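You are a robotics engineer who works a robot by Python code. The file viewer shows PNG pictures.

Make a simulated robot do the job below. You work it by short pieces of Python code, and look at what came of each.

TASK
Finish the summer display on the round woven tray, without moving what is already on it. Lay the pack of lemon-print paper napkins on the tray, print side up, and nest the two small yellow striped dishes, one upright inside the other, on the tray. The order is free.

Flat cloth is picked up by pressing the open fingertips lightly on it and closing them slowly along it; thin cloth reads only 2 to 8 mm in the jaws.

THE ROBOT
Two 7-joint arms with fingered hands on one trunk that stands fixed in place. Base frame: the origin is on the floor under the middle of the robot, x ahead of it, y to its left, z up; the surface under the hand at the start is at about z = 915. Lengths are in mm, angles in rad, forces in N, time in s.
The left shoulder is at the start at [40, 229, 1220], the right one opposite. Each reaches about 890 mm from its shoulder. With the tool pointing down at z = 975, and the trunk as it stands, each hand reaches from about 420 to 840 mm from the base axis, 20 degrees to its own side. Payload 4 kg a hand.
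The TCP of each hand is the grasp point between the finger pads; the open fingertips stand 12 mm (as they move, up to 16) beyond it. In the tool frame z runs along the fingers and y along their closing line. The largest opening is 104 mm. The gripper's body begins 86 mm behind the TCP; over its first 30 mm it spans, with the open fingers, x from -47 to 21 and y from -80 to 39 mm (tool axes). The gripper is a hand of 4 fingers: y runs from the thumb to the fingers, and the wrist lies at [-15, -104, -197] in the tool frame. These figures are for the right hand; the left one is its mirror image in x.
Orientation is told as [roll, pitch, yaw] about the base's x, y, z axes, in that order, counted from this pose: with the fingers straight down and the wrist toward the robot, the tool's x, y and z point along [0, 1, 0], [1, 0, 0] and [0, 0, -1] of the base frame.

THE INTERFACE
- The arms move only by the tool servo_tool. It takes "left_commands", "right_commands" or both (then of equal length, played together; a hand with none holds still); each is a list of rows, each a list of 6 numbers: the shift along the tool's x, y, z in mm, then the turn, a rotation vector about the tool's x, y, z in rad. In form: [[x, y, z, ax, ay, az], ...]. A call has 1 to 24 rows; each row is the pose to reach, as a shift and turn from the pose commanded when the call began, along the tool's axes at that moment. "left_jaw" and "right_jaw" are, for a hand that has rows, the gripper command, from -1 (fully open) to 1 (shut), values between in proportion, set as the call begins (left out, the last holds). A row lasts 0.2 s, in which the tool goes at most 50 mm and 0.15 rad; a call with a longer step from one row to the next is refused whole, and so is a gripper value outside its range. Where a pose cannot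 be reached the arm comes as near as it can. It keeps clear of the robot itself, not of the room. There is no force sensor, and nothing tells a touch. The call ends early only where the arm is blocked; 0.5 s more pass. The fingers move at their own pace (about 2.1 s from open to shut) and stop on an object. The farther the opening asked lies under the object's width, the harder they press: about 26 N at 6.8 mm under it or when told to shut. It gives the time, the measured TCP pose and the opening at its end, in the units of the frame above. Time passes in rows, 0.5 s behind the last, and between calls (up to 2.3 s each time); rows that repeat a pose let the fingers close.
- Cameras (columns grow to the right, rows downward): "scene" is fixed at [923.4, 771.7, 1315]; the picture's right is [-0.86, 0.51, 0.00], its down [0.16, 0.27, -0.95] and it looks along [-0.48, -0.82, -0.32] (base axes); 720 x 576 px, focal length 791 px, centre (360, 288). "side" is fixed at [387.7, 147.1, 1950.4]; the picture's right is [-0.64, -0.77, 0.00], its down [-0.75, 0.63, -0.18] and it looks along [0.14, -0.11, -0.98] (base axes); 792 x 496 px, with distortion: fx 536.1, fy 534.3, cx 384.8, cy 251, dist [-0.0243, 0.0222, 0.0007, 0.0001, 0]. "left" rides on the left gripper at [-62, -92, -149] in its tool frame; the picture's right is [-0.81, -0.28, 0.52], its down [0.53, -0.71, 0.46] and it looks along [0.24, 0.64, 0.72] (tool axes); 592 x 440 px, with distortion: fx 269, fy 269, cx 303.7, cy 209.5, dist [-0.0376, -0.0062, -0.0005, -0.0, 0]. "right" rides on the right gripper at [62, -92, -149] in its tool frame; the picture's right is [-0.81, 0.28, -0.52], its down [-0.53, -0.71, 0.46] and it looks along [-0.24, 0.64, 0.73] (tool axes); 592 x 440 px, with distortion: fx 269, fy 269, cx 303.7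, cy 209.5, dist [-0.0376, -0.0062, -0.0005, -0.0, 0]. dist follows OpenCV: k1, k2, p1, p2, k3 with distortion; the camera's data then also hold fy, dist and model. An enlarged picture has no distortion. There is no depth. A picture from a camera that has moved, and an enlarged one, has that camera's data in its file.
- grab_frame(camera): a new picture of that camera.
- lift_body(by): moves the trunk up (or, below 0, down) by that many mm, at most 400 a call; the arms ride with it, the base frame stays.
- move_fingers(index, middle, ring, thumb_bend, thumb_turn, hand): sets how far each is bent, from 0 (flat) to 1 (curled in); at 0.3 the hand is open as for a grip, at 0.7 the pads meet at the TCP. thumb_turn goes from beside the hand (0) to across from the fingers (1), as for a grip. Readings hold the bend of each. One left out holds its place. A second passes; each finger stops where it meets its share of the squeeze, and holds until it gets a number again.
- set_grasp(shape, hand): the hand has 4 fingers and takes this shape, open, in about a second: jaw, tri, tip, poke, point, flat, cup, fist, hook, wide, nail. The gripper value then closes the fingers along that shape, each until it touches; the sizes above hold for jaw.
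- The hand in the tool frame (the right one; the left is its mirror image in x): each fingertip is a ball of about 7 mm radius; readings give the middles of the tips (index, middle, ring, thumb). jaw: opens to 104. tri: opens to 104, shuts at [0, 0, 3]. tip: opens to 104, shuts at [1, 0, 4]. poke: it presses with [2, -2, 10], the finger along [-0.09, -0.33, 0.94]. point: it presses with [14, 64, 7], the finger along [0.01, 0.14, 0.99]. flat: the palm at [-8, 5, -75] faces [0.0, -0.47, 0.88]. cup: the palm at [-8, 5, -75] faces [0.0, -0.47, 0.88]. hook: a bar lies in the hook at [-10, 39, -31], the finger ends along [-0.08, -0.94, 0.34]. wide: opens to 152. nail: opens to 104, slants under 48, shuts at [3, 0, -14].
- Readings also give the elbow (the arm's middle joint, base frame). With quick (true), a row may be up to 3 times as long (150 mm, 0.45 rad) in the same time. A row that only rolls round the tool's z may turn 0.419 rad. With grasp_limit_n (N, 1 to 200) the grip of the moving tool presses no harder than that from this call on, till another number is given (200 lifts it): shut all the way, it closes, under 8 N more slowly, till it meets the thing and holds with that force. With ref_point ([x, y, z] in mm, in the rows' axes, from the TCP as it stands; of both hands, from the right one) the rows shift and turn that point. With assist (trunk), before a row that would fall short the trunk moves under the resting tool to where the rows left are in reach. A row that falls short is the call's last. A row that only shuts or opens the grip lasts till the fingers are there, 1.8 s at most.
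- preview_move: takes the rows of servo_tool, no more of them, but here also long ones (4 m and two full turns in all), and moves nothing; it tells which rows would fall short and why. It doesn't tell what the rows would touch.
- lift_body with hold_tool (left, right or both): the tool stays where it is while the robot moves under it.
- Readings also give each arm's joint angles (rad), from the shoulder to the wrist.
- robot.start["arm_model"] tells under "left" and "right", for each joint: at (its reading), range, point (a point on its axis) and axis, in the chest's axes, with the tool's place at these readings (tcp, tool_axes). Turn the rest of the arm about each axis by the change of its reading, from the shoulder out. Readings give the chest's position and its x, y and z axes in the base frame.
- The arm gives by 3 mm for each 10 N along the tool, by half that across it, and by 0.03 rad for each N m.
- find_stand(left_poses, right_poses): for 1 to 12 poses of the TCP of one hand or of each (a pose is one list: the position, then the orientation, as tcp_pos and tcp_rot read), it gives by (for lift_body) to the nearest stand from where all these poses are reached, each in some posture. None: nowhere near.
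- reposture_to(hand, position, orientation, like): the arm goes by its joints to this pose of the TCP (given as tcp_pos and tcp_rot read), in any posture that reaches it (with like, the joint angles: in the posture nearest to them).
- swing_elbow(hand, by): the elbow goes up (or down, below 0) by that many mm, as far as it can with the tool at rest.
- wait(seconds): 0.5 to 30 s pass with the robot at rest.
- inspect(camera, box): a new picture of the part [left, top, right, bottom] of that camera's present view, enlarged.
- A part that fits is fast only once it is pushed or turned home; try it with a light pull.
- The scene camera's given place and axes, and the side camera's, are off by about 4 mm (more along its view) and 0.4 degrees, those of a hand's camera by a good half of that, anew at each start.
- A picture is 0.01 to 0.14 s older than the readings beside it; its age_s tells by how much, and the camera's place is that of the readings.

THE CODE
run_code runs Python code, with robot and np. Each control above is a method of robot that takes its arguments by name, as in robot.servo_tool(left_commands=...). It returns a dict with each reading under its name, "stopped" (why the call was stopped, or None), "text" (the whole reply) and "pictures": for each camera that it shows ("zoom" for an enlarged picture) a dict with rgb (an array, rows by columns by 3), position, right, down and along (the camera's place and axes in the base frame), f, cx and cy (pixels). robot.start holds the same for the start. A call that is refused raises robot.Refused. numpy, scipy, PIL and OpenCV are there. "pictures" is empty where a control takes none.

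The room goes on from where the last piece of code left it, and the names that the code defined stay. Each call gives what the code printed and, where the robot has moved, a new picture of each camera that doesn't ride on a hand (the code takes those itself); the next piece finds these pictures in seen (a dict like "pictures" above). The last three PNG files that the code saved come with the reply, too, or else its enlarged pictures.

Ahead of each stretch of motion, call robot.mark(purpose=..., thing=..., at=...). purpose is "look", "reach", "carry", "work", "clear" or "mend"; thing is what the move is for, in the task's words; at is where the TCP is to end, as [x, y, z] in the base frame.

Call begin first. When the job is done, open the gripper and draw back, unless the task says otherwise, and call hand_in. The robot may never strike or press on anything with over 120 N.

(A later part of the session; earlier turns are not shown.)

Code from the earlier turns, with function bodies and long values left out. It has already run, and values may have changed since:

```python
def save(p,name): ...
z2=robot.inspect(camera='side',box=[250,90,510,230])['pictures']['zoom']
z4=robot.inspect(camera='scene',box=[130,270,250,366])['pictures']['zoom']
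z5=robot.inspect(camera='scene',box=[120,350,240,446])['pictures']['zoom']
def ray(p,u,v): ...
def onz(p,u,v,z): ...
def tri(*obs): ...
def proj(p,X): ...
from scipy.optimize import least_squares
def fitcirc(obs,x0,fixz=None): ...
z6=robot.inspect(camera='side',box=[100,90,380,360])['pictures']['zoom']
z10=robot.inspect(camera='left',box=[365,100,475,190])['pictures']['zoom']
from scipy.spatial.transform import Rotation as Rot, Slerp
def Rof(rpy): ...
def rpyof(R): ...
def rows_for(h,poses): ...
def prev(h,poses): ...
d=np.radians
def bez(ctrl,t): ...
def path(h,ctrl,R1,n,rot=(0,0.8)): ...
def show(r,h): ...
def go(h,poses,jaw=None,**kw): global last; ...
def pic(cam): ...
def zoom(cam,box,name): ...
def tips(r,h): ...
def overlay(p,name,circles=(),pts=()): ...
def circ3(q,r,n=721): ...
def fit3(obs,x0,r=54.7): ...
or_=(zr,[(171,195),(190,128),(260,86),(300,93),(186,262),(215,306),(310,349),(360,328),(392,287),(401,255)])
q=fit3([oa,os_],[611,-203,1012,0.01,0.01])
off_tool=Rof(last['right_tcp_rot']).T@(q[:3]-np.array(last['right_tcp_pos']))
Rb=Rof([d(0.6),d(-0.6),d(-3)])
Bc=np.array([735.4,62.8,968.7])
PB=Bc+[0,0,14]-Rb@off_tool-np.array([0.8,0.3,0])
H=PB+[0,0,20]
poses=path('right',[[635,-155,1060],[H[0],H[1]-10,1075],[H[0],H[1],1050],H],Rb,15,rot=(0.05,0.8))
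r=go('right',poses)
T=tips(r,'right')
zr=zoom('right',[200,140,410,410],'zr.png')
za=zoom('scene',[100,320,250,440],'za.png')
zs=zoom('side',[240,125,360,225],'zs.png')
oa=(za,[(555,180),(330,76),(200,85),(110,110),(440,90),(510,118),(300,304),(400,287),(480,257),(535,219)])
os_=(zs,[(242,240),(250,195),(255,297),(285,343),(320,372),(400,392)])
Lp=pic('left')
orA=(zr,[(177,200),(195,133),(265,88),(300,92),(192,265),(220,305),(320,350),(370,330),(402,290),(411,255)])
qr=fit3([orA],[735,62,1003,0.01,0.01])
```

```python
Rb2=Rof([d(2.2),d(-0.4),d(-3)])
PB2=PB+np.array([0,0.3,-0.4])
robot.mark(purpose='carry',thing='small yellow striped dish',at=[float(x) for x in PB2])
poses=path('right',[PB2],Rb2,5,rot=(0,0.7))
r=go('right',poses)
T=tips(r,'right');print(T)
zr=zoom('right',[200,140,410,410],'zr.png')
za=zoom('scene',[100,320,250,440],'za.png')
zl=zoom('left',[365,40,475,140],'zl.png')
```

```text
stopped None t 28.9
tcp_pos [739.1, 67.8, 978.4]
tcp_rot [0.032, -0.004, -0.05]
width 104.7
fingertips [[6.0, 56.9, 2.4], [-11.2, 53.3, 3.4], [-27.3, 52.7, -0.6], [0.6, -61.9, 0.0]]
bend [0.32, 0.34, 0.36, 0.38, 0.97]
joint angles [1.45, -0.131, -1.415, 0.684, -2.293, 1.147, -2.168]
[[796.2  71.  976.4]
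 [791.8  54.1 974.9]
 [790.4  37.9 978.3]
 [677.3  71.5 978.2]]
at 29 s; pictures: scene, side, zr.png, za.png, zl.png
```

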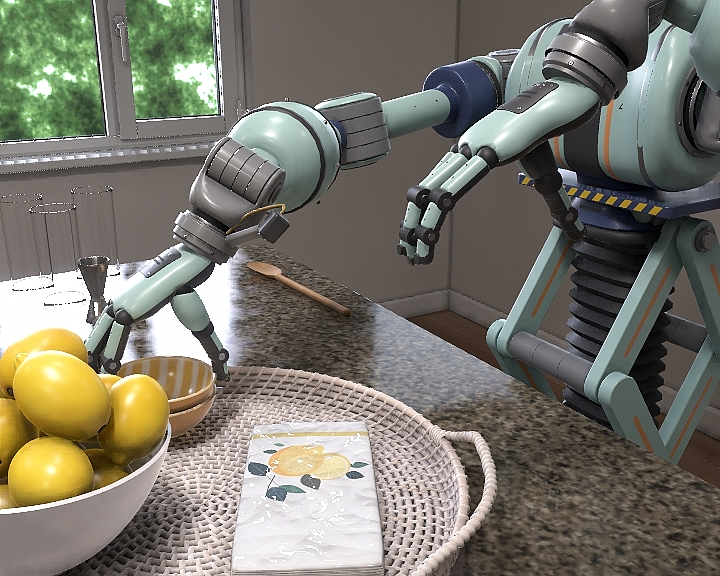

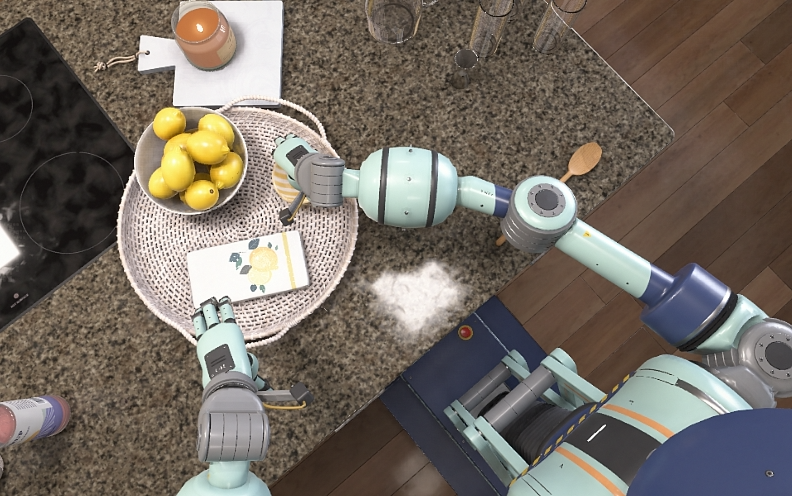

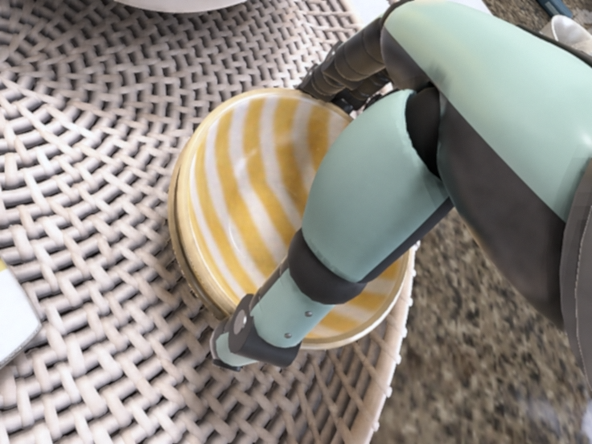

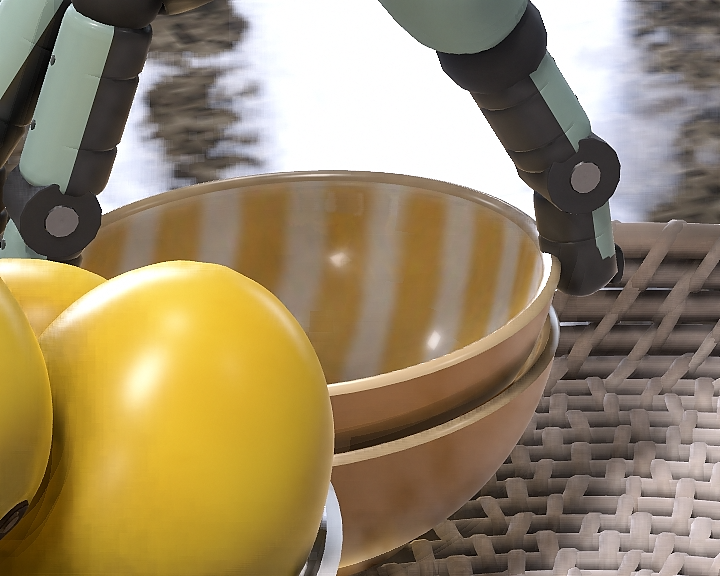

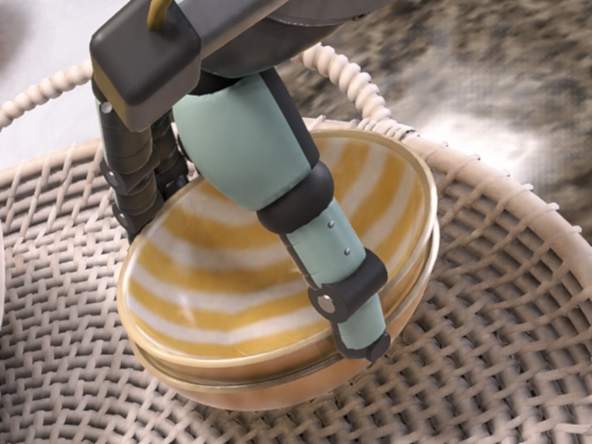

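```python
Rpark=np.array([560,-130,1150.])
robot.mark(purpose='clear',thing='small yellow striped dishes',at=[float(x) for x in Rpark])
poses=[(PB2,Rb2)]*4+path('right',[PB2+[0,0,75],PB2+[-25,-30,125],Rpark],Rof([0,0,0]),11,rot=(0.2,1))
print(np.array([p for p,R in poses]))
prev('right',poses)
r=go('right',poses,jaw=-0.74)
za=zoom('scene',[100,320,250,440],'za.png')
zs=zoom('side',[100,90,380,360],'zs.png')
zl=zoom('left',[365,40,475,140],'zl.png')
```

```text
[[ 739.4   66.   978. ]
 [ 739.4   66.   978. ]
 [ 739.4   66.   978. ]
 [ 739.4   66.   978. ]
 [ 739.    65.6  991.8]
 [ 736.4   62.6 1015.8]
 [ 727.3   52.3 1045.1]
 [ 709.5   32.4 1072.3]
 [ 685.5    6.  1094. ]
 [ 658.8  -23.2 1110.8]
 [ 631.9  -52.4 1124. ]
 [ 606.9  -79.5 1134.2]
 [ 585.4 -102.7 1141.8]
 [ 569.2 -120.1 1147.1]
 [ 560.  -130.  1150. ]]
every row is in reach
right fingertips at the last pose, as now bent (base frame): [[617.0, -123.0, 1148.0], [614.0, -140.0, 1147.0], [612.0, -156.0, 1151.0], [498.0, -128.0, 1151.0]]
stopped None t 33.4
tcp_pos [559.6, -130.1, 1151.0]
tcp_rot [0.001, -0.006, 0.002]
width 132.3
fingertips [[6.0, 72.1, -6.0], [-10.8, 72.9, -5.2], [-28.3, 74.2, -9.2], [0.2, -74.4, -7.4]]
bend [0.22, 0.22, 0.21, 0.0, 1.0]
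joint angles [1.751, 0.698, -1.389, 1.93, -1.962, 1.569, -1.946]
at 33 s; pictures: scene, side, za.png, zs.png, zl.png
```

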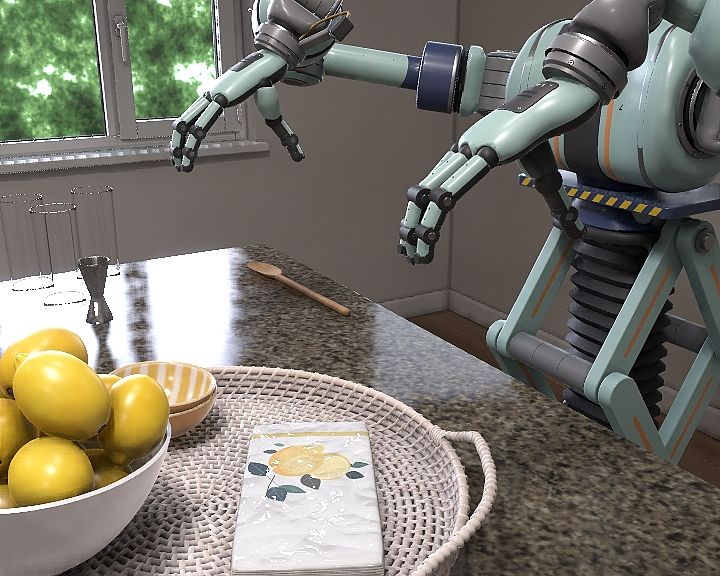

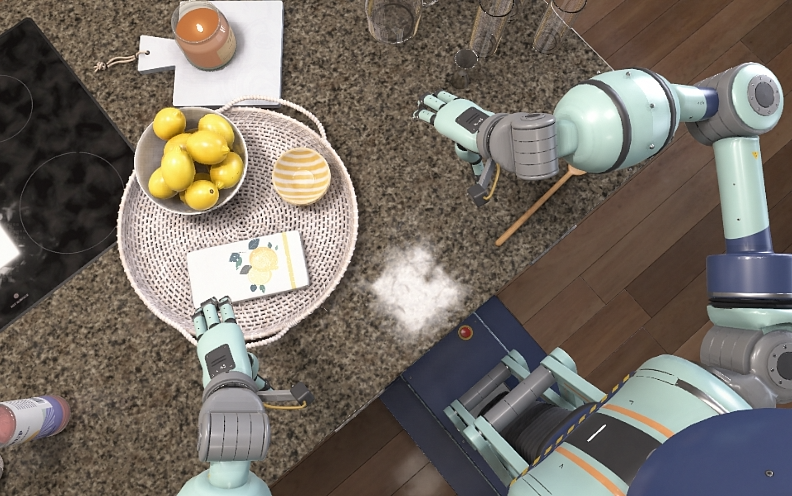

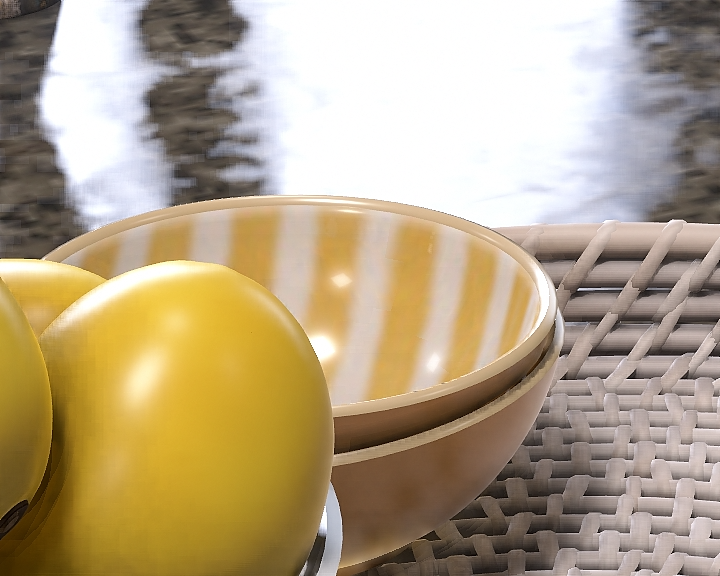

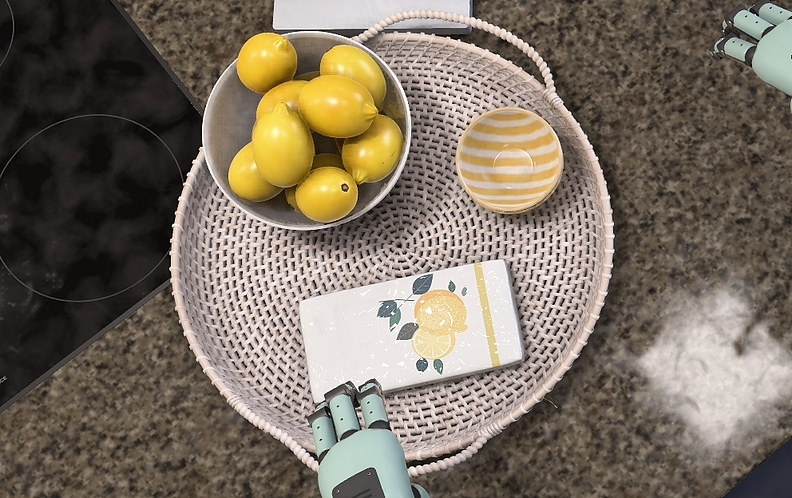

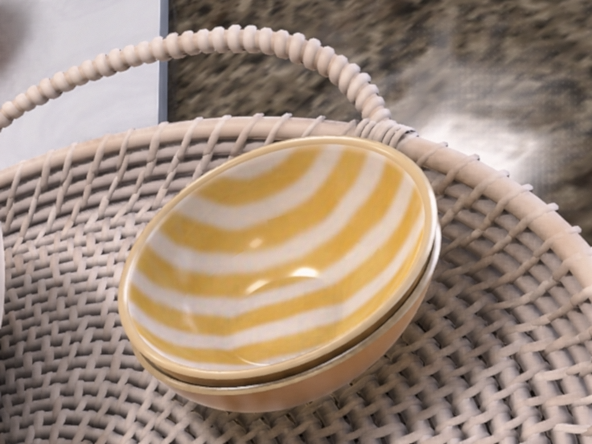

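```python
oa=(za,[(556,303),(320,195),(200,202),(100,228),(440,211),(510,243),(340,415),(420,398),(490,373),(540,337)])
os_=(zs,[(456,160),(563,160),(509,107),(509,210),(471,123),(547,122),(472,196),(547,196)])
fit3([oa,os_],[735,62,978,0.01,0.01])
zc=zoom('scene',[200,400,420,576],'zc.png')
zp=zoom('left',[275,145,455,280],'zp.png')
zq=zoom('right',[20,0,260,180],'zq.png')
```

```text
centre [735.3  61.8 979.2] tilt about x,y deg [-1.3 -4.5] res 1.360344679182409
at 33 s; pictures: zc.png, zp.png, zq.png
```

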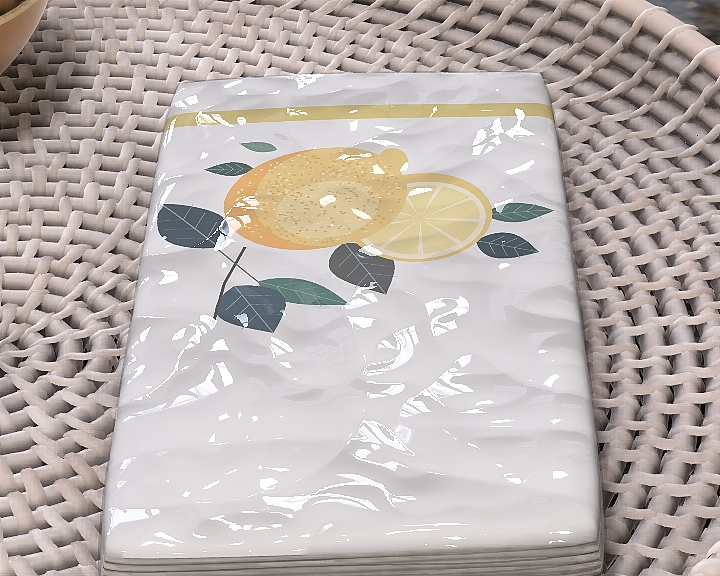

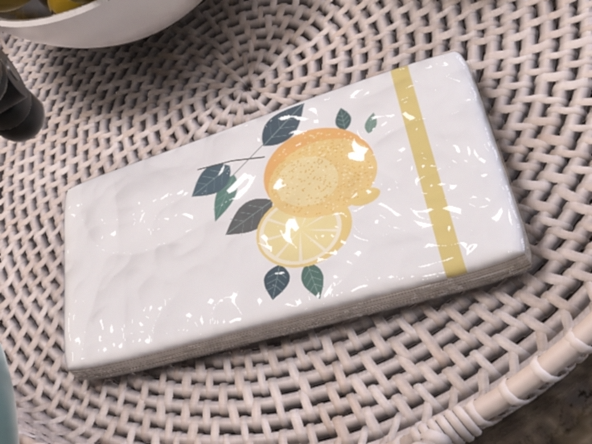

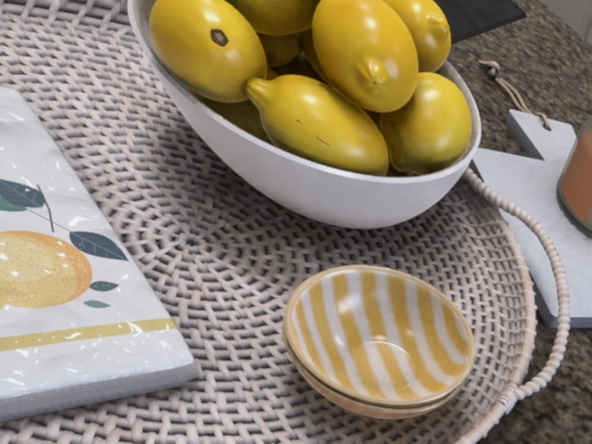

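Request:
hand_in()

```text
Handed in.
```

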